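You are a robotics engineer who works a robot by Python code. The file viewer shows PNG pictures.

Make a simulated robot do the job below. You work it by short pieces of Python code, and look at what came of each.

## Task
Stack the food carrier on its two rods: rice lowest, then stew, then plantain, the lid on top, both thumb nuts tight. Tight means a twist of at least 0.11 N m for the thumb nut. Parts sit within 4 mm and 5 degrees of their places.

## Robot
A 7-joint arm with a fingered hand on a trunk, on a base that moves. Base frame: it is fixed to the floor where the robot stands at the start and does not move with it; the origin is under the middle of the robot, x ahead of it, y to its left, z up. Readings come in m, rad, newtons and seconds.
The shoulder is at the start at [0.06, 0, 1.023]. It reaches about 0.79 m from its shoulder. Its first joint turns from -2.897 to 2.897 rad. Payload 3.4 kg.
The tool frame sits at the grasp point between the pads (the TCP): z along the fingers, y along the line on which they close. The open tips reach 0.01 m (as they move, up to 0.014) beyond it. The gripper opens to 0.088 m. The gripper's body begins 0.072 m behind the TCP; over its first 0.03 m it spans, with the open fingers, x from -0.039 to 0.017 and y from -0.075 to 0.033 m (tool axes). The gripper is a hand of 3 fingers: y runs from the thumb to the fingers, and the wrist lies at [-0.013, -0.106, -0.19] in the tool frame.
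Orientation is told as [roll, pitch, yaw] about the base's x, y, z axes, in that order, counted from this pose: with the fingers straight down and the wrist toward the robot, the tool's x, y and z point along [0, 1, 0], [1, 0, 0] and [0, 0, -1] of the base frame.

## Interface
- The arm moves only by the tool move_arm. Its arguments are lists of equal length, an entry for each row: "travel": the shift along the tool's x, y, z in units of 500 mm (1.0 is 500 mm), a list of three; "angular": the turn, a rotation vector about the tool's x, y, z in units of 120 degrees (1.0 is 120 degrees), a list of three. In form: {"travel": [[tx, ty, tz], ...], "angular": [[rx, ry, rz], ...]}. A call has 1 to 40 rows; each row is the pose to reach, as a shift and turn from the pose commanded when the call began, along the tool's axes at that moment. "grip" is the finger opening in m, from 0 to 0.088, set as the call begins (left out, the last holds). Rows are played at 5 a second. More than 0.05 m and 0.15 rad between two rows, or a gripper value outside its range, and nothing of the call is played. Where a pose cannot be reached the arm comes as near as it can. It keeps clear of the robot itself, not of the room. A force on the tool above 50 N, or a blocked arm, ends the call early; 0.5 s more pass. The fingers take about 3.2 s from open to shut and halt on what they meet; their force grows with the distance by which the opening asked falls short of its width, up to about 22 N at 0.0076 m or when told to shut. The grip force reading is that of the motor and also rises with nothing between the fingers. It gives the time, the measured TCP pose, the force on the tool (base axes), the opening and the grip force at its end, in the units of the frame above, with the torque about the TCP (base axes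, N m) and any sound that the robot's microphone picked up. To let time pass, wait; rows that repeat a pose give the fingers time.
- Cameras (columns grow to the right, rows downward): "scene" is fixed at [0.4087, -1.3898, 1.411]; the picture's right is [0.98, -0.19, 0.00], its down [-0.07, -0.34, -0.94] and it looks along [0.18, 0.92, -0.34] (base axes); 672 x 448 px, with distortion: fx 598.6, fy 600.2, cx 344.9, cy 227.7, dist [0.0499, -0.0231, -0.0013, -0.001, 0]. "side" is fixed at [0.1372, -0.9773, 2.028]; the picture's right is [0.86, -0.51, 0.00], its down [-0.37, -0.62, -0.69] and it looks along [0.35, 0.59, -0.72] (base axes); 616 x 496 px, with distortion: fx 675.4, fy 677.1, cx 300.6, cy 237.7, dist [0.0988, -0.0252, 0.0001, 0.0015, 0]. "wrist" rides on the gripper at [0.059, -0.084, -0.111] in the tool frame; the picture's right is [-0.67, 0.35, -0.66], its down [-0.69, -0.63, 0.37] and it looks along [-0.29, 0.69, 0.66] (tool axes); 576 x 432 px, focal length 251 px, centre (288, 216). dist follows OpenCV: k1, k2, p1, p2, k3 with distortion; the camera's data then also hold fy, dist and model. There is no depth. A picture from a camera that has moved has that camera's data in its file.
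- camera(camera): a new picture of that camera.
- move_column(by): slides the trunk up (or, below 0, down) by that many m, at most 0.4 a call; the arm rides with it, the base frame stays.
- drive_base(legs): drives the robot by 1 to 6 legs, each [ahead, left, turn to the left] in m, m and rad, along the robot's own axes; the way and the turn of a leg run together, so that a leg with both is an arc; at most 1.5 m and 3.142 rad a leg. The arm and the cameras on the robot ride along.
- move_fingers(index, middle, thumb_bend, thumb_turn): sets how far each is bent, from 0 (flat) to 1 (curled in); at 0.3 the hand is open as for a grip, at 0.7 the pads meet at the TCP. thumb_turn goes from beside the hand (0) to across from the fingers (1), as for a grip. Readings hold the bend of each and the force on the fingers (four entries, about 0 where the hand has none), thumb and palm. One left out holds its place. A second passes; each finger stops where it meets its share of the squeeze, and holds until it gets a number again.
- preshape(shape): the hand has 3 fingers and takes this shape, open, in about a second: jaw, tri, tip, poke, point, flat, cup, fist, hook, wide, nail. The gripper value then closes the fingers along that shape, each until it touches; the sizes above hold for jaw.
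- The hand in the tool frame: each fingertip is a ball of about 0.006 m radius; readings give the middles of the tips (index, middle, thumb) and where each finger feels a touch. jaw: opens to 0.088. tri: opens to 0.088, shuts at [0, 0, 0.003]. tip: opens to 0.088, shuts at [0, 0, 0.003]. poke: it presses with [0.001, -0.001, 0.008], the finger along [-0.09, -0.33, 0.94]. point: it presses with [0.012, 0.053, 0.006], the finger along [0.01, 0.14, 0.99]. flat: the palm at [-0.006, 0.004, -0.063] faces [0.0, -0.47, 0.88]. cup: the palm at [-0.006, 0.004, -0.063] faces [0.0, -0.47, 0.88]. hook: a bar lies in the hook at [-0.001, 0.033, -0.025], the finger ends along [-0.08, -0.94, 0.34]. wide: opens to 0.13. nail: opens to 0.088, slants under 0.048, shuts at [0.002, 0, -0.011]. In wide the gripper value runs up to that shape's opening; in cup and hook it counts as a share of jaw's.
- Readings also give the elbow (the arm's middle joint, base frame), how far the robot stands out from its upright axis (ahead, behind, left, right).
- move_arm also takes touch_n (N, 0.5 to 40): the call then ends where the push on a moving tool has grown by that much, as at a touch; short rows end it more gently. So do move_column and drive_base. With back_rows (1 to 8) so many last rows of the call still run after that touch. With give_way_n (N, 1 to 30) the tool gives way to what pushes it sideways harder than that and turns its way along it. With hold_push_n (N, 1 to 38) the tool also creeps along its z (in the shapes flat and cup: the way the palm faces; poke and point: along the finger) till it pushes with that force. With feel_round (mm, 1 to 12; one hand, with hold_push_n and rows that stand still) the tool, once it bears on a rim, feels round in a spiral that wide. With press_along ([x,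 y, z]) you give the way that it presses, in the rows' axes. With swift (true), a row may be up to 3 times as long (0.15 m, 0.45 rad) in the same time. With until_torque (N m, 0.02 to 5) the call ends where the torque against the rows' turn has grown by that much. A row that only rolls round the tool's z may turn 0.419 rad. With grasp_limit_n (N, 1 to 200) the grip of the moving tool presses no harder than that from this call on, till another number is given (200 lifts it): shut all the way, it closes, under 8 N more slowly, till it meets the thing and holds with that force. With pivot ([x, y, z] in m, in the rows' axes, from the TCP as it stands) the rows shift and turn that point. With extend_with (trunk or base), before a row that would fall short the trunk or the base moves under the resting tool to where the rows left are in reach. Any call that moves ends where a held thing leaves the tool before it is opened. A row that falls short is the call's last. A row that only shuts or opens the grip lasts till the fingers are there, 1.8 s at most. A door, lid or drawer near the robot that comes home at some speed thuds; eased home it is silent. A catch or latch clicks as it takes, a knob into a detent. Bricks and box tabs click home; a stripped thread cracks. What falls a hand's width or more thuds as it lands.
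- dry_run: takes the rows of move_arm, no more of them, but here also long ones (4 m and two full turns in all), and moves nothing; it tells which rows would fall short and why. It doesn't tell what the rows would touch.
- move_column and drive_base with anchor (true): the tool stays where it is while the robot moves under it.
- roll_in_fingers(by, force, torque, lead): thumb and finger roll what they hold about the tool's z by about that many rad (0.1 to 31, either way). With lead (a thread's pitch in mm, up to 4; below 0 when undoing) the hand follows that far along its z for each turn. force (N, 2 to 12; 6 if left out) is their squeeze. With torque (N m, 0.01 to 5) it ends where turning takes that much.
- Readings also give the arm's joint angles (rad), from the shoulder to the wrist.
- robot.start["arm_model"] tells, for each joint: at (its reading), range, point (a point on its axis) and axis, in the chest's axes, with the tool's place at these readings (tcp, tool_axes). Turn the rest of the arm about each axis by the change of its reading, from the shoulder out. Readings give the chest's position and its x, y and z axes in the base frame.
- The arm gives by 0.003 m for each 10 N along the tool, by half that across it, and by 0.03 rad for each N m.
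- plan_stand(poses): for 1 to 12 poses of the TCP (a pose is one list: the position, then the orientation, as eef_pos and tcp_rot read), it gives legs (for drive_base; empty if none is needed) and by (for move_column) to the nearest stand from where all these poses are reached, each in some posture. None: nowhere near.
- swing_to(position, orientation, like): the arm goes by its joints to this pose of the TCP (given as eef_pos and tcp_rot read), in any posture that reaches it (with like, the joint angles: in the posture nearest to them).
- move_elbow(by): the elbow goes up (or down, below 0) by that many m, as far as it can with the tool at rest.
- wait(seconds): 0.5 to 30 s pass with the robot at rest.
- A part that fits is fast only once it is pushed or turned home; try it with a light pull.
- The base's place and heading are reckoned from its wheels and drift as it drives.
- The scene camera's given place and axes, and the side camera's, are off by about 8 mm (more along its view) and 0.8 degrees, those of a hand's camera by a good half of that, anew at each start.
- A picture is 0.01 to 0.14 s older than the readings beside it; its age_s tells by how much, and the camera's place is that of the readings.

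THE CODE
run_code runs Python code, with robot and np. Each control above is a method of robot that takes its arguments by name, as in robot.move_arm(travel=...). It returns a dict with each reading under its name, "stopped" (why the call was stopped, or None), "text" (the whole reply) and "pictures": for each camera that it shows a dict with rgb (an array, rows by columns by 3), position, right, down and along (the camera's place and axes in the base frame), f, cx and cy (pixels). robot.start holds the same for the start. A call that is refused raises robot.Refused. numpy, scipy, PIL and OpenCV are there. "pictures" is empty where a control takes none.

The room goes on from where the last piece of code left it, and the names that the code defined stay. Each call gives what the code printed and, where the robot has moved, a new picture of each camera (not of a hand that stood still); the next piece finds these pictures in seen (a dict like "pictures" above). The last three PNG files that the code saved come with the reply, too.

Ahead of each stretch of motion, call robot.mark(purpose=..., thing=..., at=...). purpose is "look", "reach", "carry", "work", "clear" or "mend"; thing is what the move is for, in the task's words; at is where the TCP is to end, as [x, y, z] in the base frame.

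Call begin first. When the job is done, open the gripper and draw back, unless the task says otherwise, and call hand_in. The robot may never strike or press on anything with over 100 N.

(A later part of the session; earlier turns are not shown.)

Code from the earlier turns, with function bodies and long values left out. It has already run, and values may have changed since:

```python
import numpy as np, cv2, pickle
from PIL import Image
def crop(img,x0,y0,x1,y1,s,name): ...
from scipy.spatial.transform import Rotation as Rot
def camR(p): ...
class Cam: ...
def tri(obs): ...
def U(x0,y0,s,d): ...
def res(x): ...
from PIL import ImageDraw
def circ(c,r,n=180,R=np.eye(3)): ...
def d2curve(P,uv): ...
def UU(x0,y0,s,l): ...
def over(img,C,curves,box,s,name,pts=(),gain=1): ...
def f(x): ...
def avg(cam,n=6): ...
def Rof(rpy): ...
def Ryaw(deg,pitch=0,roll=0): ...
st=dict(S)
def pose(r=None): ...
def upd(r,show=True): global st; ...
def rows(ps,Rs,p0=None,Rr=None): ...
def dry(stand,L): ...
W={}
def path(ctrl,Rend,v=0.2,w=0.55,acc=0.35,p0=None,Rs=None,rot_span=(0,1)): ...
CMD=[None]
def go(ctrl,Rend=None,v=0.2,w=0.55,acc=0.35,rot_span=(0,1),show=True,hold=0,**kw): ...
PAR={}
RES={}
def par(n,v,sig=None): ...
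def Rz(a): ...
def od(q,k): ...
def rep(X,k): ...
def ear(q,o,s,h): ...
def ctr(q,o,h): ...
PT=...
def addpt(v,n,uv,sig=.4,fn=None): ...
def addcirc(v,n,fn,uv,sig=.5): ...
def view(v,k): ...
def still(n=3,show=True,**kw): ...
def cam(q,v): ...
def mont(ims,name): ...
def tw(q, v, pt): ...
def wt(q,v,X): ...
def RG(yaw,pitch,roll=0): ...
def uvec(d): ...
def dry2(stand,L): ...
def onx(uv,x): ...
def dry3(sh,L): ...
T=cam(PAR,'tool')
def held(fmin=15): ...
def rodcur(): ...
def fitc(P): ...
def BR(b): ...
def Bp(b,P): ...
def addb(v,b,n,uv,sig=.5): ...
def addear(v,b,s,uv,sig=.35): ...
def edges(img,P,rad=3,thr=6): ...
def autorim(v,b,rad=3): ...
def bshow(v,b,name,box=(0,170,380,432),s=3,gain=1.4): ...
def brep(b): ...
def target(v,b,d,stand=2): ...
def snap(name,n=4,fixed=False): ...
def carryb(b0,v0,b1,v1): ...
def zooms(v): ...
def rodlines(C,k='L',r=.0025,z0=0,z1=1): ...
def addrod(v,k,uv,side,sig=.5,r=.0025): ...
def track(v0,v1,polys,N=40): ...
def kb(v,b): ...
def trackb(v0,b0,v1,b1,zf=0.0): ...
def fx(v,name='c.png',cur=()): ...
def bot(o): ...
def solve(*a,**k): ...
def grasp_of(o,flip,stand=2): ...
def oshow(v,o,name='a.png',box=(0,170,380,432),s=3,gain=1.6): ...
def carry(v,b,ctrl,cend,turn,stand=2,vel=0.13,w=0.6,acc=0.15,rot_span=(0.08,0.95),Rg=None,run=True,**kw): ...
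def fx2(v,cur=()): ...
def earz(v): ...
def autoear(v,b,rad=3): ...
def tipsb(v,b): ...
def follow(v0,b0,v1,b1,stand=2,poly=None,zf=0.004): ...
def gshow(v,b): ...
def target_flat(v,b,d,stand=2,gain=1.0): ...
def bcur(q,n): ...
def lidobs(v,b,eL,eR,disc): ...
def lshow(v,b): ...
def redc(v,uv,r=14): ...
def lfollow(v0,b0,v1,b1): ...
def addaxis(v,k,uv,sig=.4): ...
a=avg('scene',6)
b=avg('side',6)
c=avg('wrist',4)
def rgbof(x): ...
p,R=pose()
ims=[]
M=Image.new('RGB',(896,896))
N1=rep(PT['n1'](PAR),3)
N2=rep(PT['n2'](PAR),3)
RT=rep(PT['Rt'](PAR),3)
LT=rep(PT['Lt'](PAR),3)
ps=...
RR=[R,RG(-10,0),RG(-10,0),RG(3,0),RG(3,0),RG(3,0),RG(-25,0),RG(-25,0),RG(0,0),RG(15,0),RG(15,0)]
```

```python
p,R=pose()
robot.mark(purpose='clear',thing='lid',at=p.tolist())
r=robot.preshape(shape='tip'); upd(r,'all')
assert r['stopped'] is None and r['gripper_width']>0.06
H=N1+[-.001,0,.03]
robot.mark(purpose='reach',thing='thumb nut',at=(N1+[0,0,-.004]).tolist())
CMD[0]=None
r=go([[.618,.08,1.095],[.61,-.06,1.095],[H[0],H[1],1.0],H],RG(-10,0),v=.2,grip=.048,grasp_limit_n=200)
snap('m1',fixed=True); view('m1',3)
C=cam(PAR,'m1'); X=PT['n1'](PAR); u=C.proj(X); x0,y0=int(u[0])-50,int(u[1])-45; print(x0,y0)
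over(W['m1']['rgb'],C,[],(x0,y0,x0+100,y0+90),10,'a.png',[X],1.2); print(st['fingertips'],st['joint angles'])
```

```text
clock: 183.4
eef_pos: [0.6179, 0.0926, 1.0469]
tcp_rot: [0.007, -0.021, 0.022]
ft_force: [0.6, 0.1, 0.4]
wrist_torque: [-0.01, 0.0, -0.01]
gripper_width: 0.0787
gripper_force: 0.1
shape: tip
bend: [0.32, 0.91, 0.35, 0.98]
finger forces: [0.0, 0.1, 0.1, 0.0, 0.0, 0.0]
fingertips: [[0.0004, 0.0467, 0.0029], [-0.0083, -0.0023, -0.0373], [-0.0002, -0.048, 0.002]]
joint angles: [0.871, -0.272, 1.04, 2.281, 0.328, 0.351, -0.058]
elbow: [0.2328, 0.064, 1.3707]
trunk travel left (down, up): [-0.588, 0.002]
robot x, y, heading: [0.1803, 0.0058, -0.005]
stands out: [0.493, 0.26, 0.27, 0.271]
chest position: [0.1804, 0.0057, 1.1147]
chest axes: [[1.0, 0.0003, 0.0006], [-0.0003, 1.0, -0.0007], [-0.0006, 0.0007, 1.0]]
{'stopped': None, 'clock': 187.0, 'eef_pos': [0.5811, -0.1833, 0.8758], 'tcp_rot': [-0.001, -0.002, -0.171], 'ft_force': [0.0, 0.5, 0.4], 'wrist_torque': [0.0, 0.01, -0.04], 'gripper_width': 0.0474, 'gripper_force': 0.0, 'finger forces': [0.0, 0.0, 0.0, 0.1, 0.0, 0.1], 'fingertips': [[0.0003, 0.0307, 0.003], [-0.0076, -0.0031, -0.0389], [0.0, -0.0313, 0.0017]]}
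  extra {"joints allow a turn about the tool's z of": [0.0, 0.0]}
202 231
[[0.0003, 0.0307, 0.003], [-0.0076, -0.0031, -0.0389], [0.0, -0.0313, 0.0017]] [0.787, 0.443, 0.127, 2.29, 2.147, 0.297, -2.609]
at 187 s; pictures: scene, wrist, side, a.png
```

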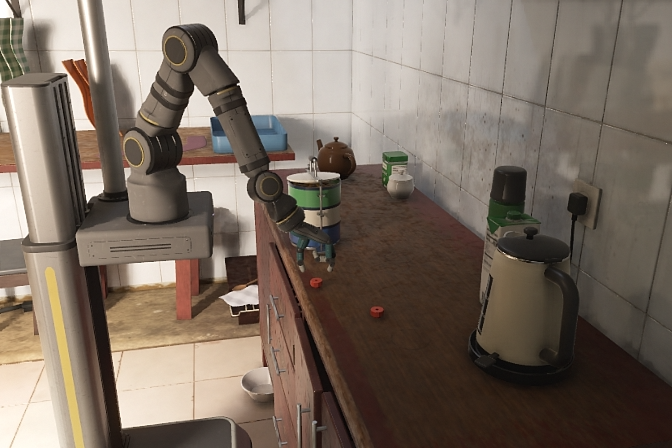

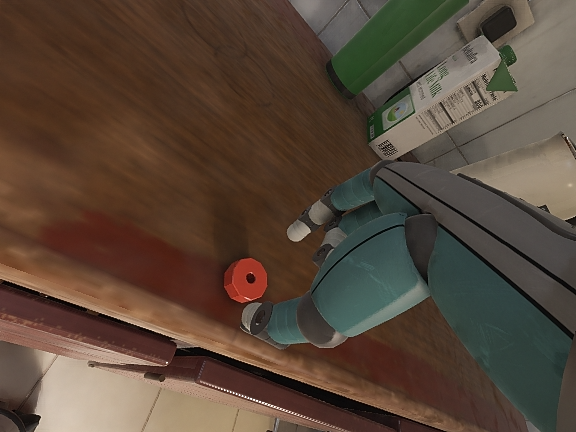

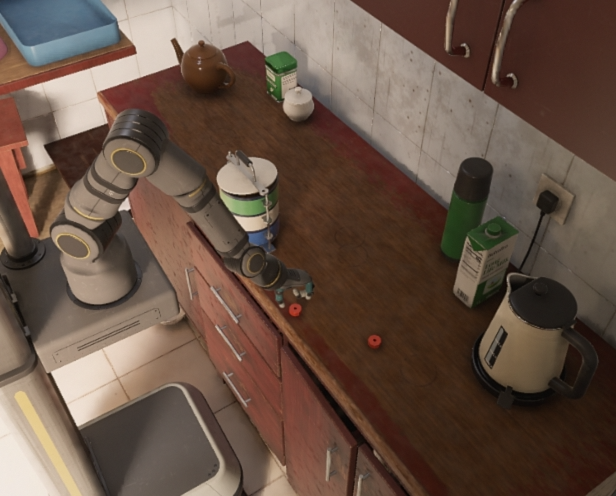

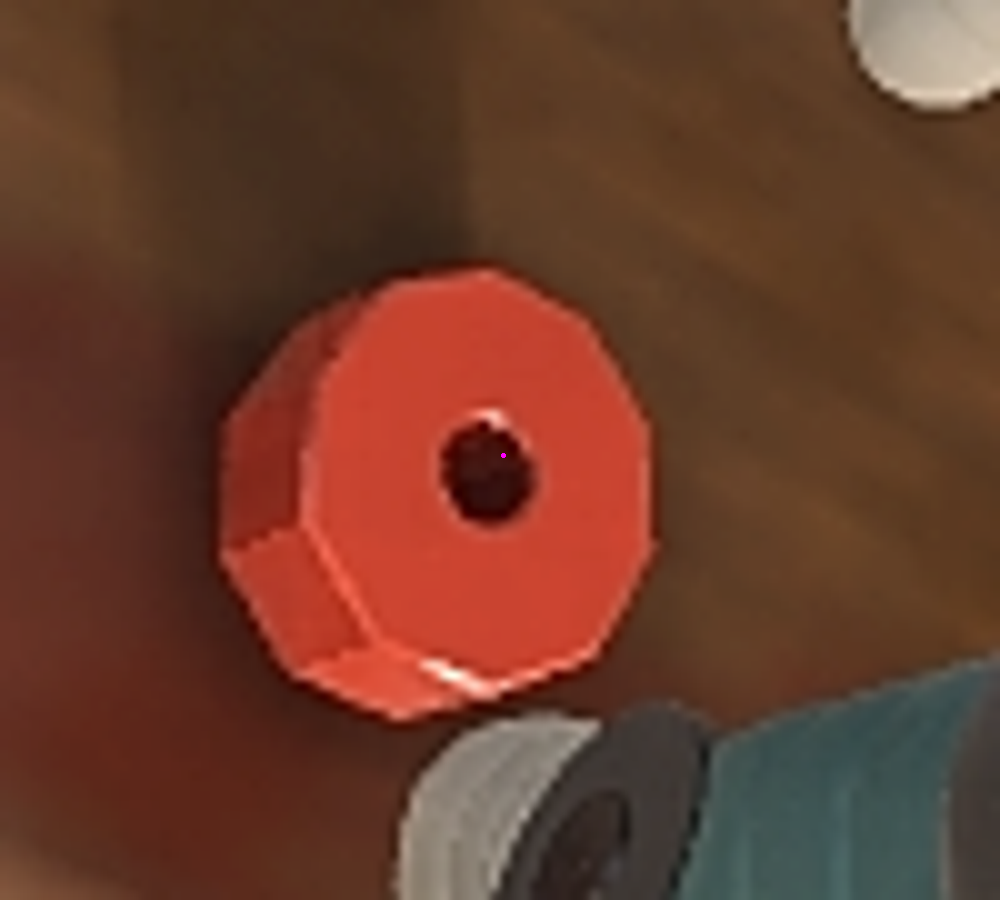

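```python
from scipy.optimize import least_squares
C=cam(PAR,'m1')
top=UU(202,231,10,[(490,268),(585,320),(650,432),(655,548),(595,660),(490,697),(368,640),(303,520),(315,390),(385,283)])
bot=UU(202,231,10,[(400,721),(290,675),(220,553),(223,432)]); hole=UU(202,231,10,(488,468))
def deca(c,r,ph,R=np.eye(3),dz=0):
    a=ph-np.radians(36)*np.arange(11); return np.asarray(c)+np.c_[r*np.cos(a),r*np.sin(a),0*a+dz]@R.T
X=C.onz(top,.8467); c0=X.mean(0); ph0=np.arctan2(*(X[0]-c0)[1::-1])
zt=PAR['zt'][0]
def f(x):
    c=[x[0],x[1],zt+x[2]]
    return np.r_[(C.proj(deca(c,x[3],x[4])[:10])-top).ravel(),(C.proj(deca(c,x[3],x[4],dz=-x[2])[5:9])-bot).ravel(),2*(C.proj(np.array(c))-hole)]
o=least_squares(f,[c0[0],c0[1],.015,.0135,ph0],x_scale=1e-3); print(o.x,np.degrees(o.x[4]),o.fun.std(),zt)
cN=np.array([o.x[0],o.x[1],zt+o.x[2]]); p,R=pose(); print('tool',wt(PAR,'m1',cN),'rep',p+R@wt(PAR,'m1',cN))
print('flats at',(np.degrees(o.x[4])+18)%36)
hh=C.onz(UU(202,231,10,[(440,468),(537,475),(490,525),(485,412)]),cN[2]); print(np.linalg.norm(hh-cN,axis=1))
print(robot.dry_run(**rows([p+[0,0,-.034]],[RG(-10,0)]))['text'])
over(W['m1']['rgb'],C,[deca(cN,o.x[3],o.x[4]),deca(cN,o.x[3],o.x[4],dz=-o.x[2])],(212,205,322,340),8,'a.png',[cN]+[tw(PAR,'m1',t) for t in st['fingertips']],1.2)
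```

```text
[ 0.5809 -0.1838  0.0108  0.0138  0.4039] 23.140702968698907 0.41393721595849925 0.8315443472189461
tool [-0.0014  0.0013  0.0329] rep [ 0.5822 -0.1849  0.8429]
flats at 5.140702968698903
[0.0037 0.0038 0.0034 0.0039]
every row is in reach
fingertips at the last pose, as now bent (base frame): [[0.611, -0.189, 0.839], [0.577, -0.19, 0.881], [0.551, -0.178, 0.84]]
at 187 s; pictures: scene, wrist, side, a.png
```

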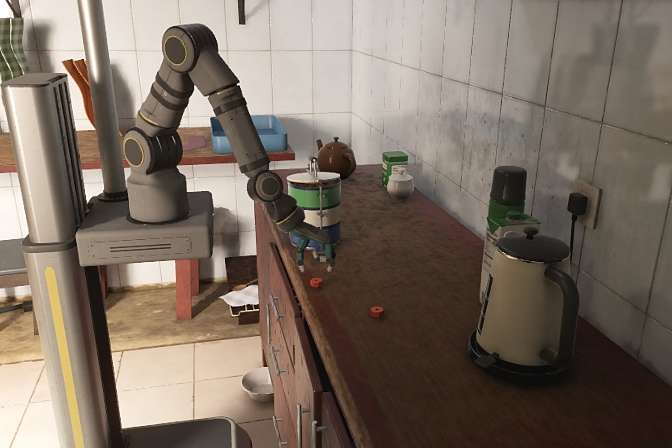

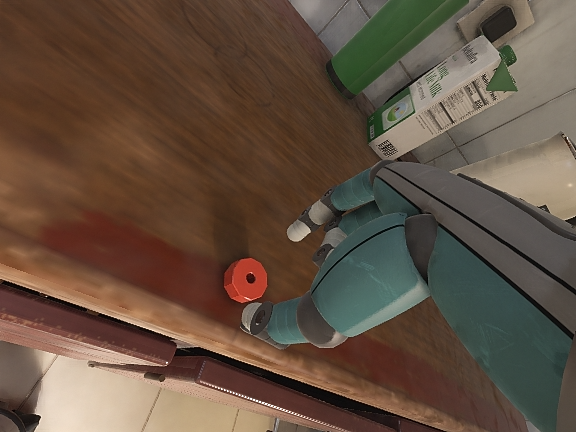

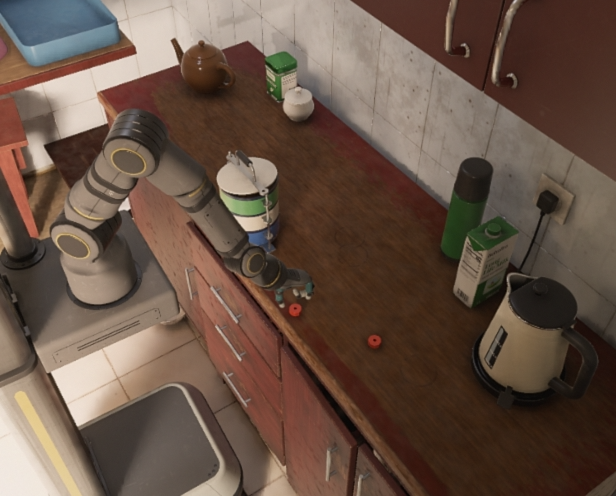

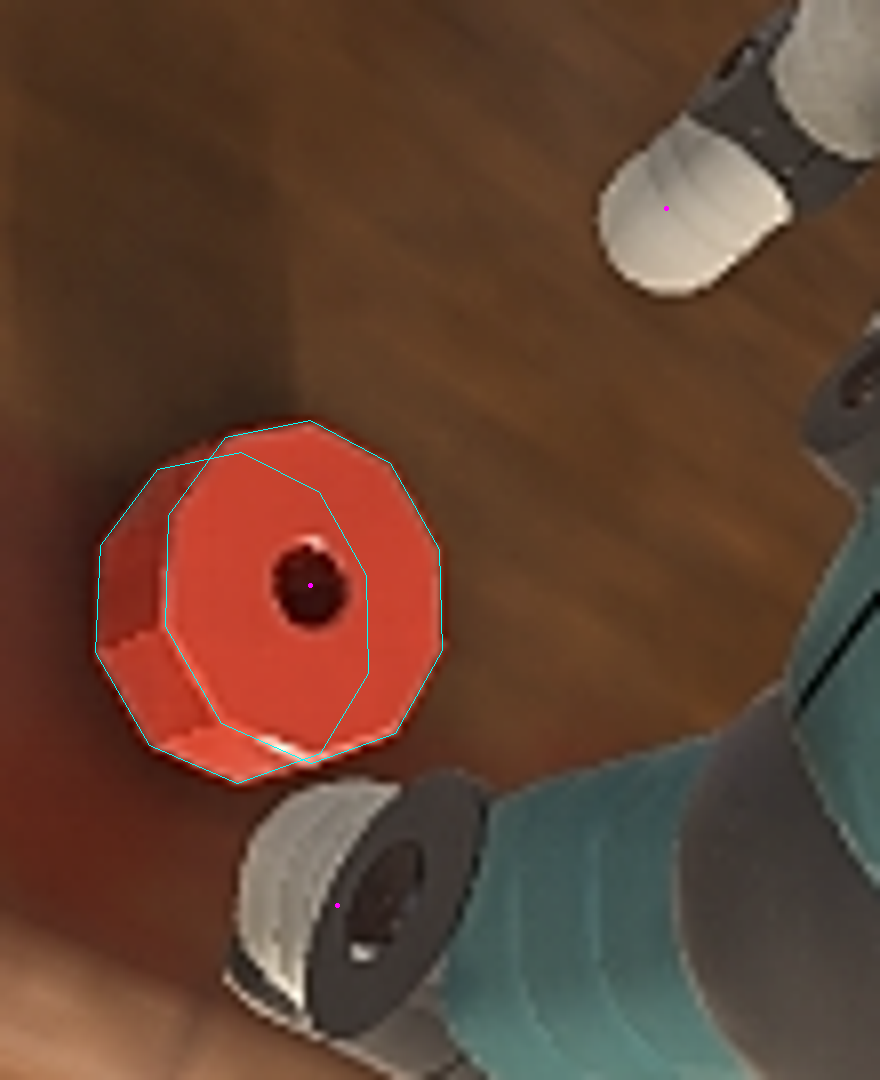

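```python
def holec(img,u,rad):
    g=np.asarray(img,float)[...,0]; yy,xx=np.mgrid[:g.shape[0],:g.shape[1]]+.5
    for i in range(4):
        m=(xx-u[0])**2+(yy-u[1])**2<rad**2; ref=np.percentile(g[m],70); w=np.clip(ref-g-8,0,None)*m; u=np.array([(w*xx).sum(),(w*yy).sum()])/w.sum()
    return u
obs={}
for nm,img in(('scene',rgbof(a)),('side',rgbof(b))):
    for n in('n1','n2'):
        obs[nm,n]=holec(img,cam(PAR,nm).proj(PT[n](PAR)),2.2); print(nm,n,obs[nm,n],cam(PAR,nm).proj(PT[n](PAR)))
for z in(.8425,.845,.8475,.85,.8525):
    print(z,cam(PAR,'scene').onz(obs['scene','n1'],z),cam(PAR,'side').onz(obs['side','n1'],z),C.onz(hole,z))
ims=[]
for v in W:
    if 'stand' not in W[v]: continue
    Cv=cam(PAR,v)
    for n in('n1','n2'):
        X=PT[n](PAR); u=Cv.proj(X); d=X-Cv.t
        if 15<u[0]<561 and 15<u[1]<417 and d@Cv.R[:,2]>0:
            px=W[v]['rgb'][int(u[1])-3:int(u[1])+4,int(u[0])-3:int(u[0])+4].reshape(-1,3).mean(0)
            if px[0]>1.9*px[1]:
                print(v,n,np.linalg.norm(d).round(3),np.degrees(np.arcsin(-d[2]/np.linalg.norm(d))).round())
                x0,y0=int(u[0])-25,int(u[1])-25; ims.append(over(W[v]['rgb'],Cv,[],(x0,y0,x0+50,y0+50),7,None,[X,[X[0],X[1],zt]],1.5))
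M=Image.new('RGB',(1400,350*((len(ims)+3)//4)))
for i,im in enumerate(ims): M.paste(im,(350*(i%4),350*(i//4)))
M.save('a.png')
# top view of the counter round the nut
gx,gy=np.meshgrid(np.linspace(-.06,.06,720),np.linspace(-.06,.06,720)); G=np.c_[.58-gy.ravel(),-.183-gx.ravel(),0*gx.ravel()+zt]
uv=(C.proj(G)-.5).astype('f').reshape(720,720,2); im=cv2.remap(W['m1']['rgb'],uv[...,0],uv[...,1],cv2.INTER_CUBIC)
Image.fromarray(np.clip(im*2.,0,255).astype(np.uint8)).save('b.png')
```

```text
scene n1 [316.2083 280.4167] [316.5626 280.4264]
scene n2 [377.0721 309.505 ] [377.0257 309.2782]
side n1 [295.2724 308.4472] [295.5647 308.2571]
side n2 [374.6795 340.2542] [374.6326 339.929 ]
0.8425 [ 0.5806 -0.1731  0.8425] [ 0.5809 -0.1795  0.8425] [ 0.581  -0.1836  0.8425]
0.845 [ 0.5799 -0.1784  0.845 ] [ 0.58   -0.1811  0.845 ] [ 0.5797 -0.1823  0.845 ]
0.8475 [ 0.5792 -0.1836  0.8475] [ 0.5791 -0.1828  0.8475] [ 0.5785 -0.1811  0.8475]
0.85 [ 0.5784 -0.1889  0.85  ] [ 0.5781 -0.1845  0.85  ] [ 0.5772 -0.1798  0.85  ]
0.8525 [ 0.5777 -0.1941  0.8525] [ 0.5772 -0.1862  0.8525] [ 0.5759 -0.1785  0.8525]
start n1 0.501 56.0
p1 n1 0.494 49.0
p1 n2 0.608 38.0
p2 n1 0.458 44.0
p2 n2 0.575 33.0
p3 n2 0.567 33.0
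p4 n2 0.568 33.0
p5 n1 0.455 42.0
p5 n2 0.569 32.0
p6 n1 0.445 41.0
p6 n2 0.561 31.0
p7 n2 0.508 19.0
p8 n2 0.507 19.0
p9 n2 0.505 19.0
m1 n1 0.164 54.0
at 187 s; pictures: a.png, b.png
```

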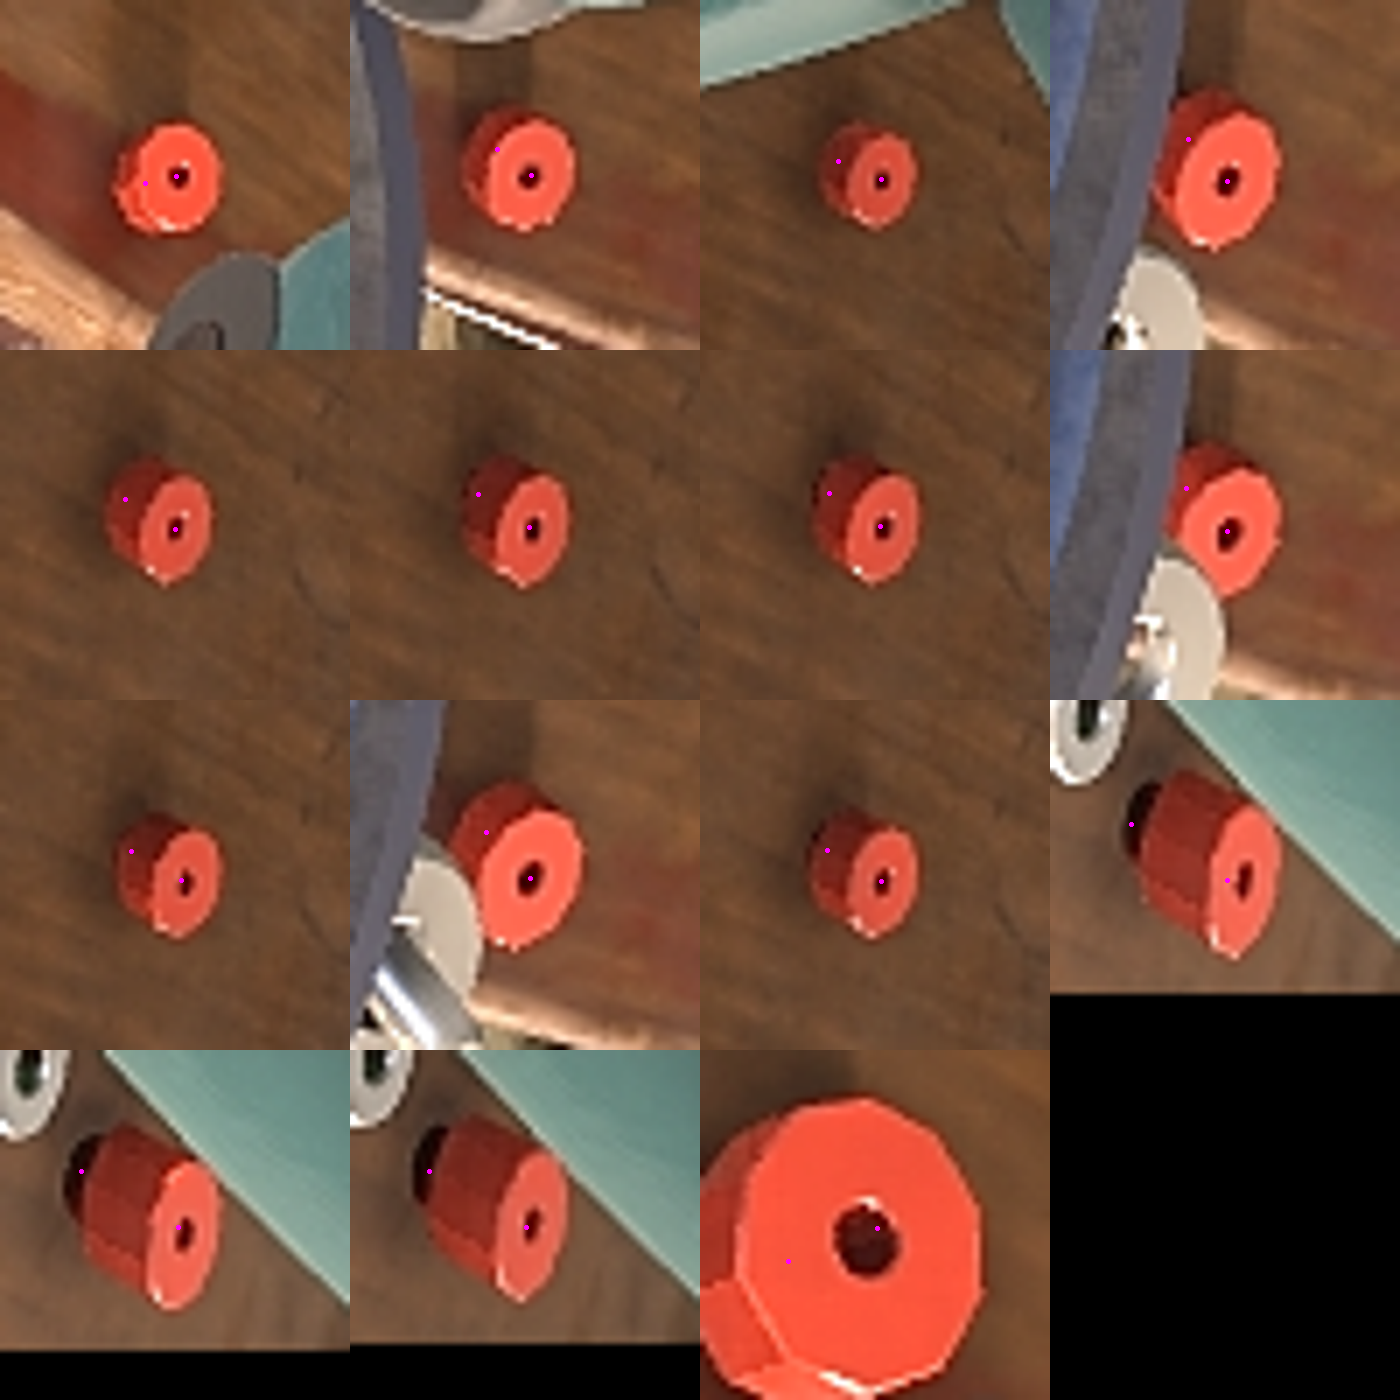

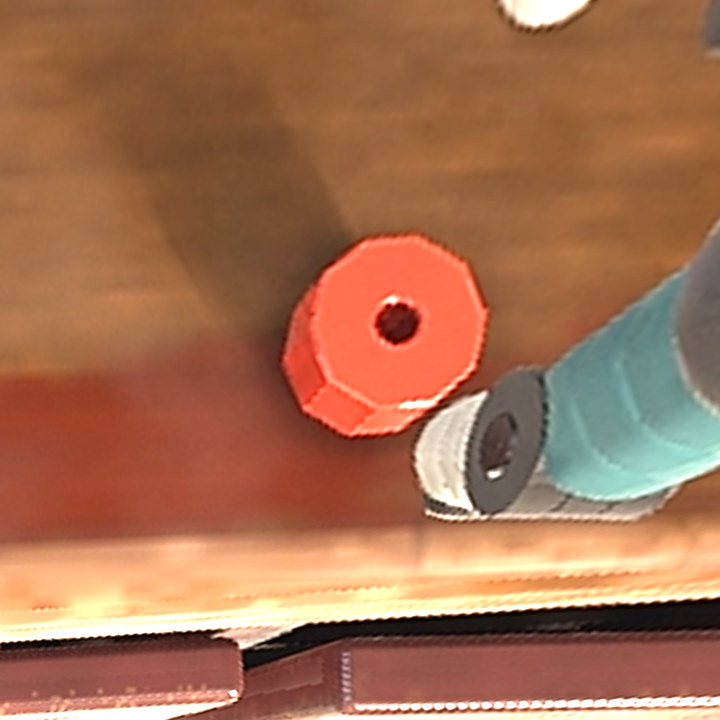

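```python
X=C.onz(hole,.8472); p,R=pose(); Xr=p+R@wt(PAR,'m1',X); print(Xr)
G1=np.array([Xr[0],Xr[1],Xr[2]-.0055+.0025]); print(G1)
print(robot.dry_run(**rows([G1],[RG(5,0)],*CMD[0]))['text'])
robot.mark(purpose='reach',thing='thumb nut',at=G1.tolist())
r=go([G1],RG(5,0),v=.04,w=.3,grip=.038)
snap('m2',fixed=True); view('m2',3)
C=cam(PAR,'m2'); u=C.proj(X); x0,y0=int(u[0])-50,int(u[1])-50; print(x0,y0)
over(W['m2']['rgb'],C,[],(x0,y0,x0+100,y0+100),10,'a.png',[X],1.2); print(st['fingertips'],st['joint angles'])
```

```text
[ 0.58   -0.1823  0.8478]
[ 0.58   -0.1823  0.8448]
every row is in reach
fingertips at the last pose, as now bent (base frame): [[0.61, -0.18, 0.841], [0.578, -0.19, 0.883], [0.55, -0.185, 0.842]]
{'stopped': None, 'clock': 188.7, 'eef_pos': [0.581, -0.1853, 0.8435], 'tcp_rot': [-0.002, -0.002, 0.087], 'ft_force': [0.6, -0.9, 0.2], 'wrist_torque': [0.01, 0.03, 0.03], 'gripper_width': 0.0384, 'gripper_force': 0.1, 'finger forces': [0.0, 0.0, 0.0, 0.0, 0.1, 0.0], 'fingertips': [[0.0002, 0.0244, 0.0037], [-0.0076, -0.0031, -0.0389], [-0.0004, -0.0249, 0.0016]]}
  extra {"joints allow a turn about the tool's z of": [0.524, -3.142]}
234 211
[[0.0002, 0.0244, 0.0037], [-0.0076, -0.0031, -0.0389], [-0.0004, -0.0249, 0.0016]] [0.904, 0.6, 0.183, 2.189, 1.794, 0.38, -2.588]
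at 189 s; pictures: scene, wrist, side, a.png
```

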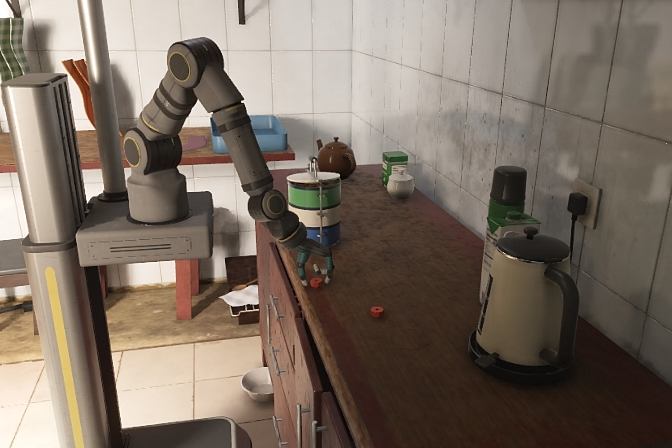

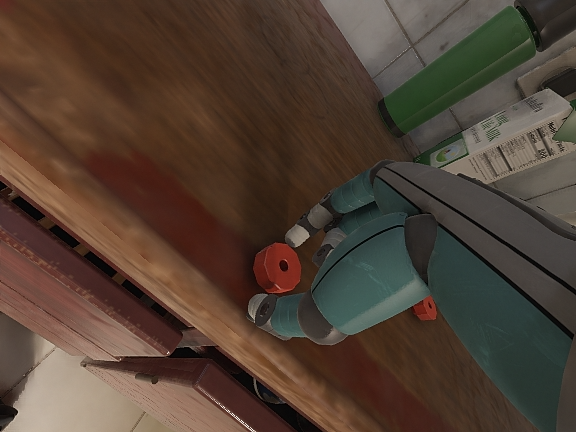

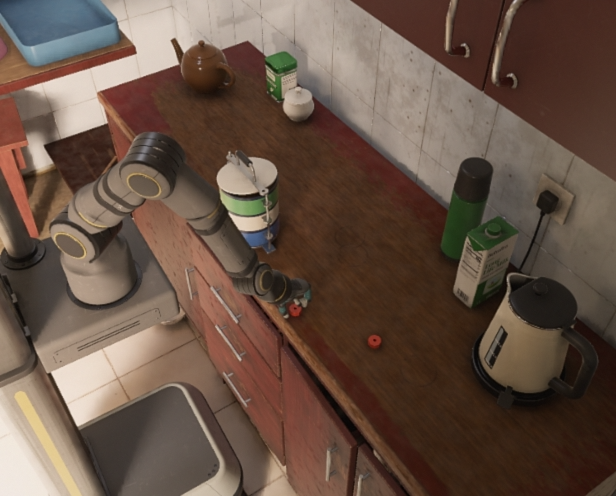

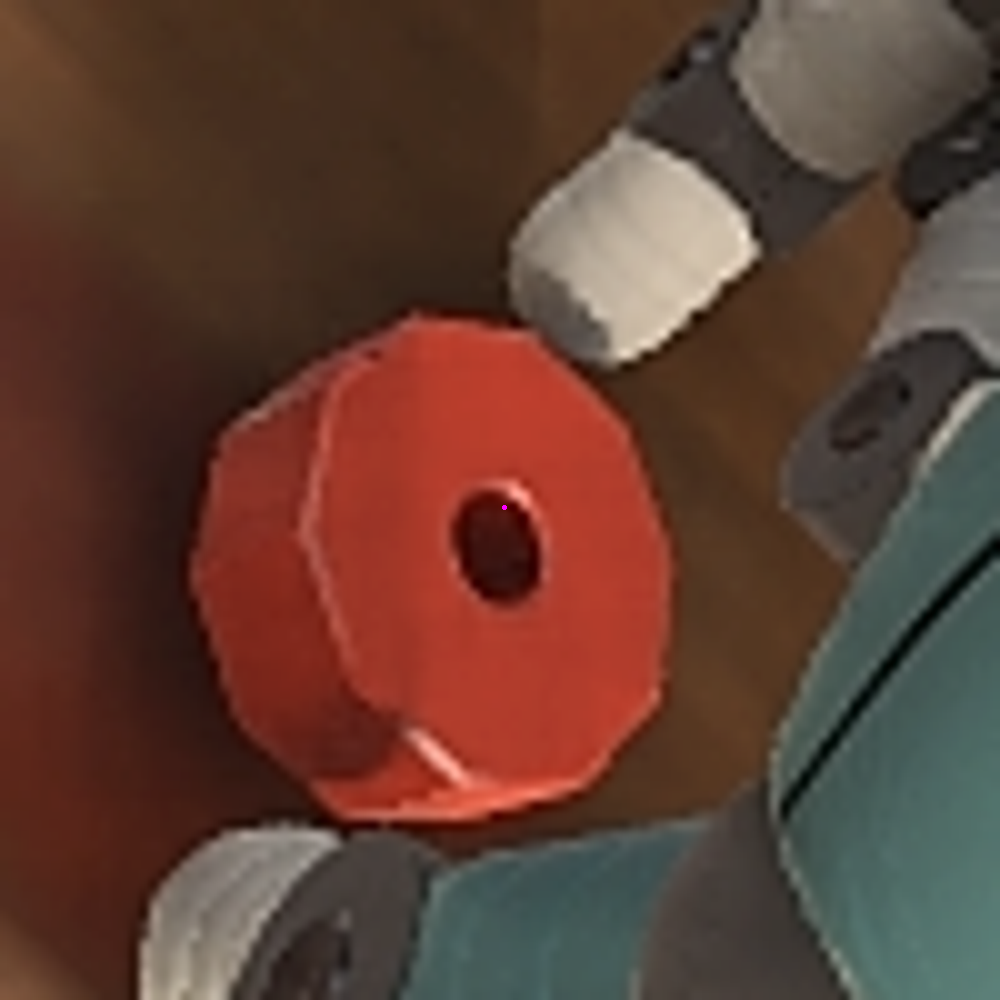

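```python
def nutcurves(c,Rn,r,h,Cc,rh=.0033,n=5):
    """visible edge segments of the knurled ring; c = top centre, Rn z up"""
    T=deca(c,r,0,Rn); B=deca(c,r,0,Rn,-h); segs=[]; s=np.linspace(.2,.8,n)[:,None]
    vis=[]
    for i in range(10):
        m=(T[i]+T[i+1])/2; nr=m-c; v=Cc.t-m; vis.append(nr@v/np.linalg.norm(nr)/np.linalg.norm(v))
    for i in range(10):
        segs.append(('T',i,T[i]+(T[i+1]-T[i])*s,vis[i]<0))
        segs.append(('B',i,B[i]+(B[i+1]-B[i])*s,vis[i]>0))
        segs.append(('V',i,T[i]+(B[i]-T[i])*s,(vis[i]>0)!=(vis[i-1]>0)))
    return segs
def redimg(img):
    f=img.astype(float); g=np.clip((f[...,0]/(f[...,1]+3)-1.8)*150,0,100); return np.dstack([g]*3)
def nutobs(v,Cc,c,Rn,r,h,rad=2):
    out={}
    for j,(k,i,P,ok) in enumerate(nutcurves(c,Rn,r,h,Cc)):
        if ok:
            e=edges(W[v]['rgb'],Cc.proj(P),rad,10); e=e[~np.isnan(e[:,0])]
            if len(e): out[j]=e
    return out
def nutres(Cc,c,Rn,r,h,ob):
    S_=nutcurves(c,Rn,r,h,Cc,n=2); o=[]
    for j,e in ob.items():
        A,B=Cc.proj(S_[j][2]); t=(B-A)/np.linalg.norm(B-A); o.append((e-A)@[-t[1],t[0]])
    return np.concatenate(o)
track('m1','m2',[[(30,30),(280,20),(300,170),(180,160),(100,130)],[(40,110),(160,200),(230,290),(200,310),(20,170)]])
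addpt('m1','n1',hole); hole2=UU(234,211,10,(498,543)); addpt('m2','n1',hole2)
for nm in('scene','side'):
    for n in('n1','n2'): addpt(nm,n,obs[nm,n],.25)
print([k for k in PAR if not k.startswith('e_')])
nk=[k for k in PAR if k in('n1','n2','zn','hn','nuts','nut')]; print(nk)
solve(['e_m1','e_m2'],[k for k in RES if k[0] in('m1','m2')]); print(PAR['e_m1'],PAR['e_m2'])
x=np.array([.5795,-.1825,.847,.404,.0134,.0106])
Cs={v:cam(PAR,v) for v in('m1','m2')}; HO={'m1':hole,'m2':hole2}
for it in range(3):
    ob={v:nutobs(v,Cs[v],x[:3],Rz(x[3]),x[4],x[5]) for v in Cs}
    o=least_squares(lambda x:np.concatenate([np.r_[nutres(Cs[v],x[:3],Rz(x[3]),x[4],x[5],ob[v]),Cs[v].proj(x[:3])-HO[v]] for v in Cs]),x,x_scale=1e-3,loss='soft_l1',f_scale=.3); x=o.x; print(x,o.fun.std())
for v in Cs: print(v,wt(PAR,v,x[:3]))
over(W['m2']['rgb'],Cs['m2'],[deca(x[:3],x[4],x[3]),deca(x[:3],x[4],x[3],dz=-x[5])],(234,211,334,331),8,'a.png',[x[:3]]+[tw(PAR,'m2',t) for t in st['fingertips']],1.2)
```

```text
tracked 23 [ 0.455  -2.6362] [0.2189 0.6505]
['scene', 'side', 'wrist', 'od1', 'zt', 'a', 'hb', 'hr', 'he', 'H', 'Ro', 'Ri', 'Rw', 'hf', 'hl', 'hn', 'rod', 'rice', 'stew', 'plan', 'lid', 'n1', 'n2', 'rice2', 'rice3', 'rice25', 'od2', 'B1', 'B2', 'B3', 'B4', 'B5', 'B6', 'B7', 'B8', 'hw', 'S4', 'S5', 'S6', 'S7', 'S8', 'S9', 'S10', 'G2', 'G3', 'G4', 'G5', 'G6', 'G7', 'G8', 'G9', 'G10', 'od3', 'Rl', 'hd', 'L3', 'L4', 'L5', 'L6', 'L7']
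['hn', 'n1', 'n2']
cost 13.2 n 62  []
[ 0.0007 -0.0003  0.0001  0.0019  0.0013 -0.0002] [ 0.0009 -0.0019  0.0003  0.0009  0.0014 -0.0004]
[ 0.5795 -0.1821  0.8471  0.3925  0.0135  0.0101] 0.13408916853126843
[ 0.5795 -0.1821  0.847   0.3945  0.0135  0.0101] 0.12949541578325063
[ 0.5795 -0.1821  0.847   0.3949  0.0135  0.0101] 0.13136980989003202
m1 [ 0.0003 -0.0011  0.0288]
m2 [ 0.0002 -0.0004 -0.0028]
at 189 s; pictures: a.png
```

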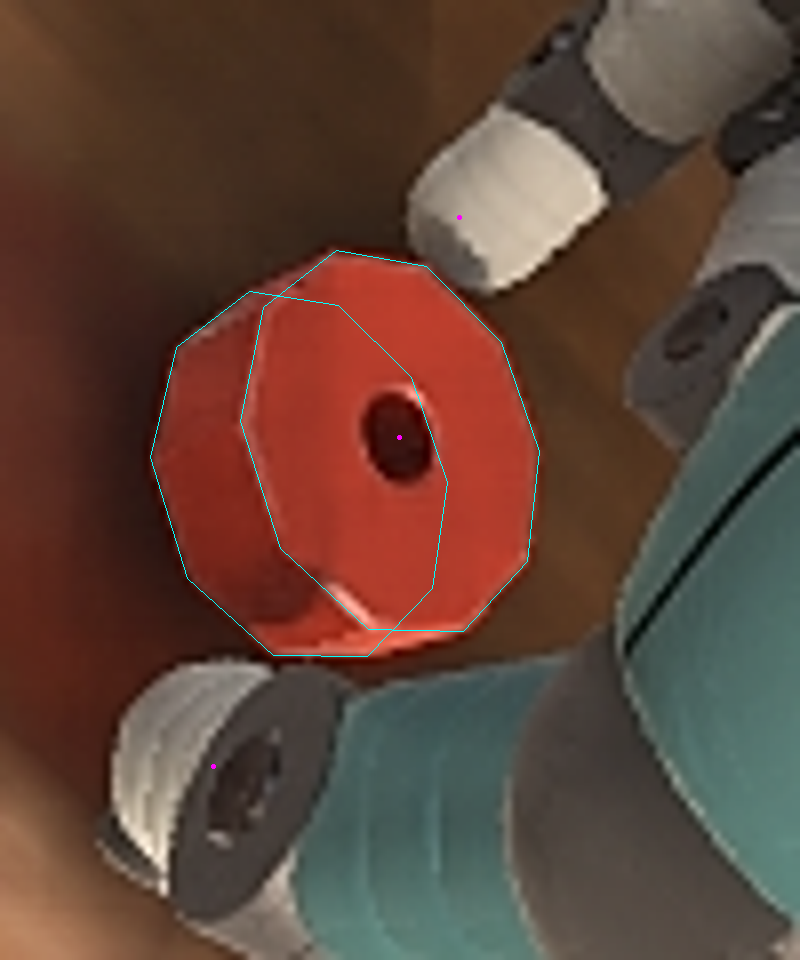

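```python
NR,NH=x[4],x[5]
r=still(3,grip=0.0,grasp_limit_n=8)
print(st.get('touch'))
if st['gripper_force']<5: r=still(2)
assert .02<st['gripper_width']<.03 and st['finger forces'][0]>4 and st['finger forces'][4]>4
snap('m3'); view('m3',3)
RT=np.array([.6218,.0080,1.0195]); Hv=RT+[0,0,.031]
robot.mark(purpose='carry',thing='thumb nut',at=(RT+[0,0,.012]).tolist())
r=go([G1+[0,0,.1],[.6,-.12,1.065],[Hv[0],Hv[1]-.02,1.07],Hv],RG(5,0),v=.18)
snap('m4',fixed=True); view('m4',3)
T=cam(PAR,'tool'); C=cam(PAR,'m4')
mont([over(W['m3']['rgb'],T,[],(230,215,320,315),8,None,[],1.1),over(W['m4']['rgb'],C,[],(215,215,315,315),8,None,[PT['Rt'](PAR)],1.1)],'a.png'); print(st['joint angles'],st.get('touch'))
```

```text
{'stopped': None, 'clock': 190.5, 'eef_pos': [0.581, -0.1855, 0.8435], 'tcp_rot': [-0.002, -0.002, 0.085], 'ft_force': [-0.2, -0.1, 0.1], 'wrist_torque': [-0.01, -0.02, -0.01], 'gripper_width': 0.0262, 'gripper_force': 4.3, 'finger forces': [2.6, 0.0, 0.1, 0.0, 2.6, 0.0], 'fingertips': [[0.0, 0.0187, 0.0031], [-0.0074, -0.0036, -0.0455], [0.0, -0.0178, 0.0024]]}
  extra {'mean force': [-0.1, -0.04, 0.11], 'touch': [[0.0017, 0.0143, 0.0029], None, [0.0015, -0.0127, 0.0017]], "joints allow a turn about the tool's z of": [0.524, -3.142]}
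[[0.0017, 0.0143, 0.0029], None, [0.0015, -0.0127, 0.0017]]
{'stopped': None, 'clock': 191.2, 'eef_pos': [0.581, -0.1855, 0.8437], 'tcp_rot': [-0.002, -0.002, 0.085], 'ft_force': [-0.2, 0.1, -0.2], 'wrist_torque': [-0.02, 0.0, 0.0], 'gripper_width': 0.0242, 'gripper_force': 3.9, 'finger forces': [2.5, 0.0, 0.0, 0.1, 2.6, 0.1], 'fingertips': [[0.0, 0.0187, 0.0031], [-0.0074, -0.0036, -0.0455], [0.0006, -0.0175, 0.0033]]}
  extra {'mean force': [-0.42, 0.25, 0.36], 'touch': [[0.0014, 0.0139, 0.003], None, [0.0004, -0.0127, 0.0025]], "joints allow a turn about the tool's z of": [0.524, -3.142]}
Traceback (most recent call last):
  File "code78", line 5, in <module>
    assert .02<st['gripper_width']<.03 and st['finger forces'][0]>4 and st['finger forces'][4]>4
           ^^^^^^^^^^^^^^^^^^^^^^^^^^^^^^^^^^^^^^^^^^^^^^^^^^^^^^^^^^^^^^^^^^^^^^^^^^^^^^^^^^^^^
AssertionError
at 191 s; pictures: scene, wrist, side
```

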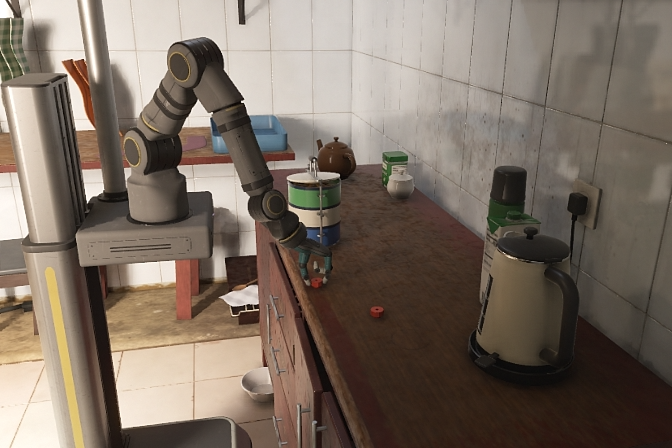

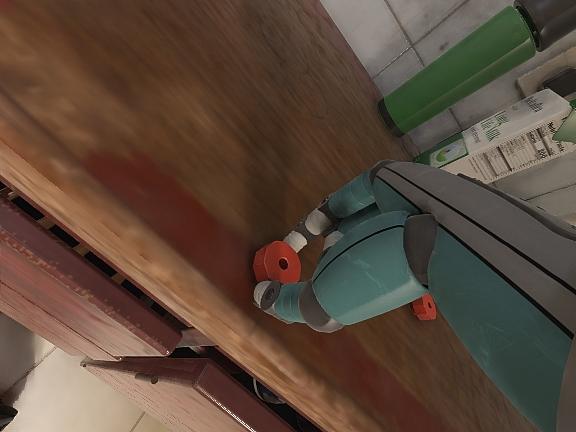

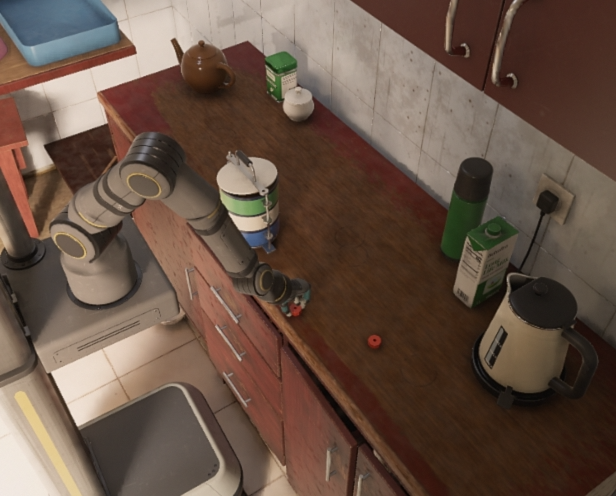

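```python
snap('m3'); view('m3',3)
RT=np.array([.6218,.0080,1.0195]); Hv=RT+[0,0,.031]
robot.mark(purpose='carry',thing='thumb nut',at=(RT+[0,0,.012]).tolist())
r=go([G1+[0,0,.1],[.6,-.12,1.065],[Hv[0],Hv[1]-.02,1.07],Hv],RG(5,0),v=.18,grip=0.0,grasp_limit_n=16)
snap('m4',fixed=True); view('m4',3)
T=cam(PAR,'tool'); C=cam(PAR,'m4')
mont([over(W['m3']['rgb'],T,[],(230,215,320,315),8,None,[],1.1),over(W['m4']['rgb'],C,[],(215,215,315,315),8,None,[PT['Rt'](PAR)],1.1)],'a.png'); print(st['joint angles'],st.get('touch'))
```

```text
{'stopped': None, 'clock': 194.2, 'eef_pos': [0.6235, 0.0063, 1.0495], 'tcp_rot': [0.001, 0.0, 0.086], 'ft_force': [1.0, -0.4, -0.2], 'wrist_torque': [0.01, 0.0, 0.01], 'gripper_width': 0.0215, 'gripper_force': 7.1, 'finger forces': [6.0, 0.0, 0.0, 0.0, 5.9, 0.1], 'fingertips': [[0.0006, 0.0169, 0.0027], [-0.0067, -0.0018, -0.0489], [-0.0004, -0.0161, 0.0018]]}
  extra {'touch': [[0.0021, 0.0146, 0.0035], None, [0.0016, -0.0126, 0.0019]], "joints allow a turn about the tool's z of": [0.0, -3.316]}
[0.559, -0.148, 0.461, 2.271, 0.445, 0.398, -0.525] [[0.0021, 0.0146, 0.0035], None, [0.0016, -0.0126, 0.0019]]
at 194 s; pictures: scene, wrist, side, a.png
```

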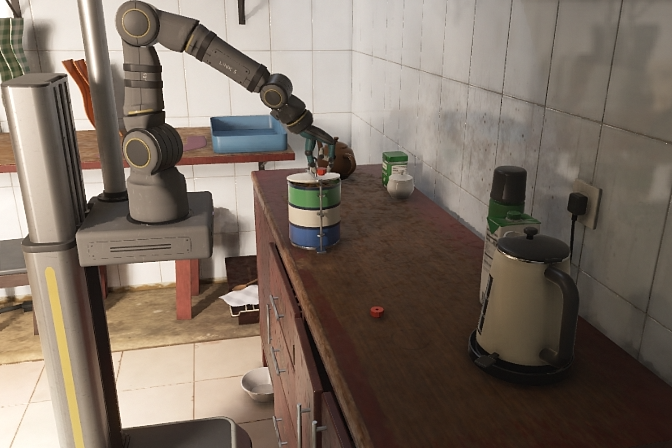

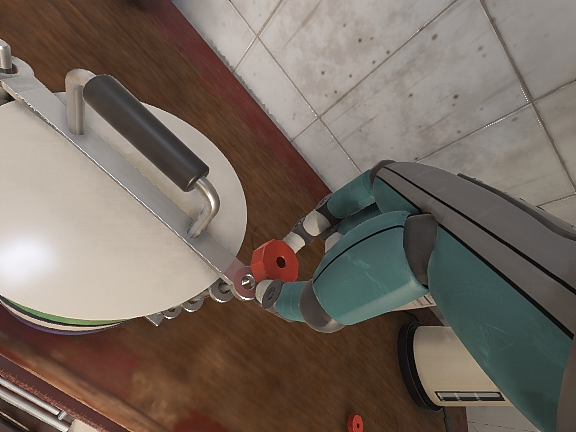

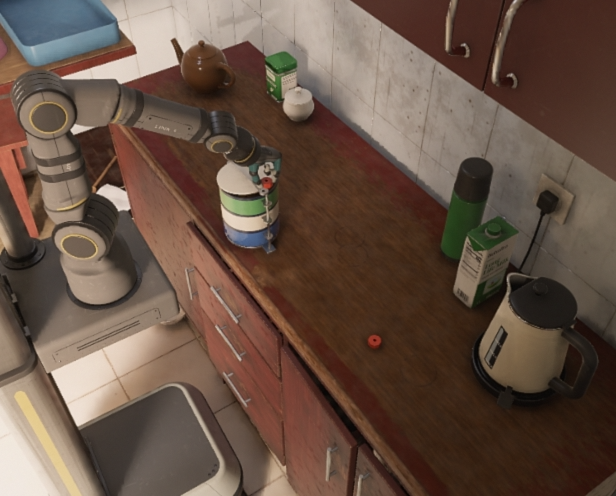

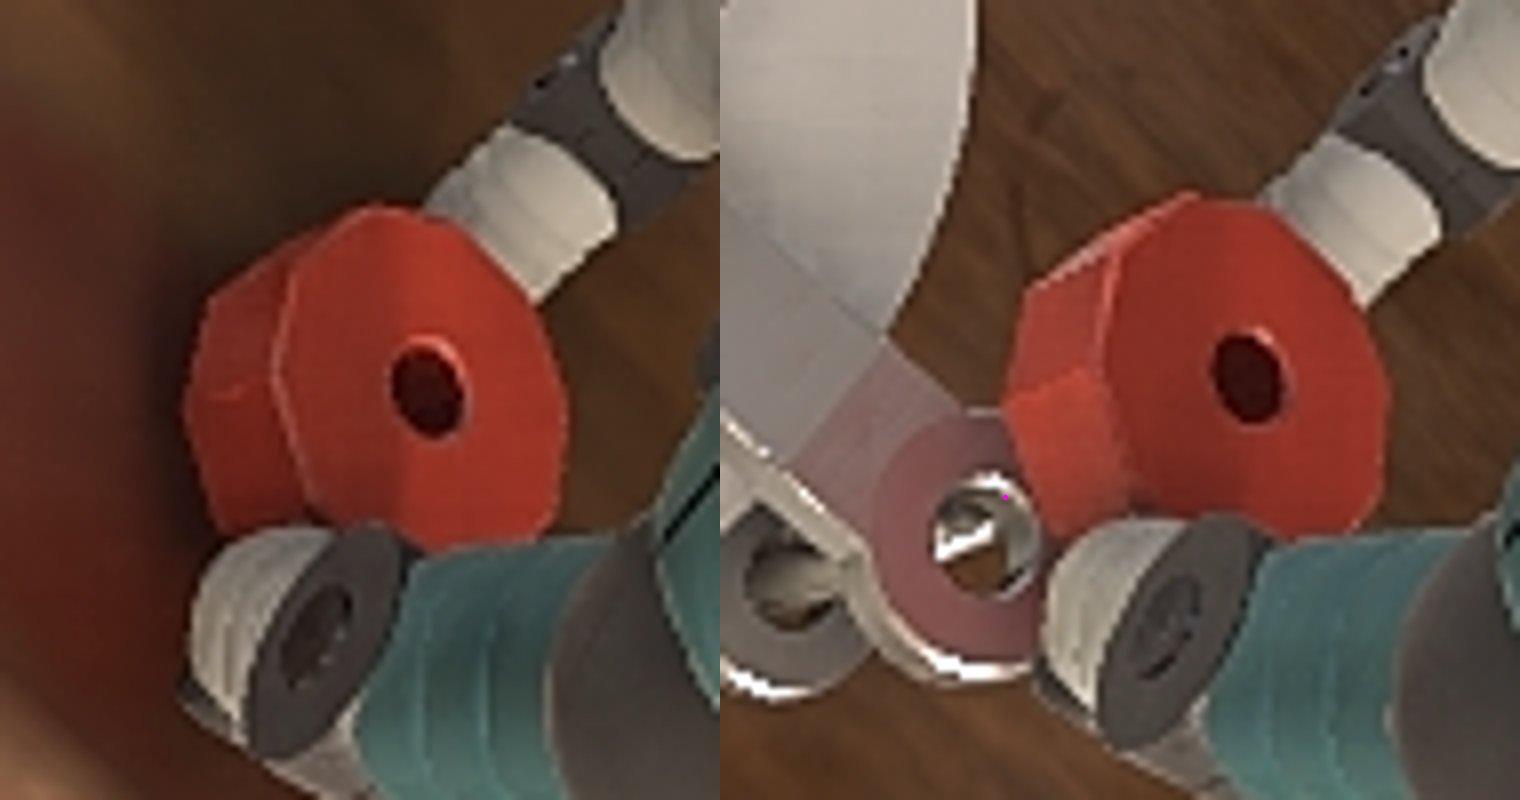

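```python
RF=np.array([[0,1,0],[1,0,0],[0,0,-1.]])  # hand-level axes (ahead,left,up) in tool frame
def nutR(x): return RF@Rot.from_rotvec([x[3],x[4],0]).as_matrix()@Rz(x[5])
def fitnut(v,x0,holeuv,mask=None,show=True,sigt=.2):
    T=cam(PAR,'tool'); x=np.array(x0,float)
    for it in range(4):
        ob=nutobs(v,T,x[:3],nutR(x),NR,NH,2)
        if mask: ob={j:e[~mask(e)] for j,e in ob.items() if (~mask(e)).any()}
        o=least_squares(lambda x:np.r_[nutres(T,x[:3],nutR(x),NR,NH,ob),T.proj(x[:3])-holeuv,x[3:5]*.15/sigt],x,x_scale=1e-3,loss='soft_l1',f_scale=.2); x=o.x
    sd=np.sqrt(np.diag(np.linalg.pinv(o.jac.T@o.jac)))*.2
    print(v,'top',x[:3],'ang',np.degrees(x[3:]).round(1),'bottom',x[:3]+nutR(x)@[0,0,-.016],'rms',o.fun.std().round(2),'sd',sd)
    im=over(W[v]['rgb'],T,[deca(x[:3],NR,0,nutR(x)),deca(x[:3],NR,0,nutR(x),-NH)],(230,225,310,305),9,None,[x[:3]],1.2)
    d=ImageDraw.Draw(im)
    for e in ob.values():
        for q in (e-[230,225])*9: d.ellipse([q[0]-2,q[1]-2,q[0]+2,q[1]+2],fill=(255,255,0))
    return x,im
mk=lambda e:(e[:,1]>279.5)
x2,i2=fitnut('m2',[.0002,-.0004,-.0028,0,0,.31],hole2)
x3,i3=fitnut('m3',[.0002,.0004,-.0028,0,0,.31],UU(230,215,8,(430,388)),mk)
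x4,i4=fitnut('m4',[.001,.0006,-.0028,0,0,.31],UU(215,215,8,(1252-720,376)),mk)
mont([i3,i4],'a.png')
C=cam(PAR,'m4')
mont([over(W['m4']['rgb'],C,[],(232,262,262,292),24,None,[],1.2),over(W['m4']['rgb'],C,[],(0,30,40,80),14,None,[PT['Lt'](PAR)],1.1)],'b.png')
ims=[]
for nm in('scene','side'):
    Cf=cam(PAR,nm); X=PT['Rt'](PAR); u=Cf.proj(X); x0,y0=int(u[0])-20,int(u[1])-24; print(nm,x0,y0,u)
    ims.append(over(W['m4'][nm]['rgb'],Cf,[],(x0,y0,x0+40,y0+44),18,None,[X,tw(PAR,'m4',x4[:3])],1.2))
mont(ims,'c.png')
```

```text
m2 top [ 0.0001 -0.0004 -0.0029] ang [ 0.4  0.2 17.6] bottom [ 0.0003 -0.0005  0.0131] rms 0.1 sd [0.0001 0.0001 0.0002 0.0083 0.0077 0.0113]
m3 top [ 0.001   0.0003 -0.0032] ang [ 0.1  0.9 16. ] bottom [0.001  0.     0.0128] rms 0.15 sd [0.0001 0.0003 0.0004 0.0115 0.0116 0.0151]
m4 top [ 0.0026  0.0001 -0.003 ] ang [ 0.1  2.  18.3] bottom [ 0.0026 -0.0005  0.013 ] rms 0.32 sd [0.0001 0.0003 0.0004 0.0109 0.012  0.015 ]
scene 300 157 [320.8499 181.5942]
side 246 168 [266.6549 192.2604]
at 194 s; pictures: a.png, b.png, c.png
```

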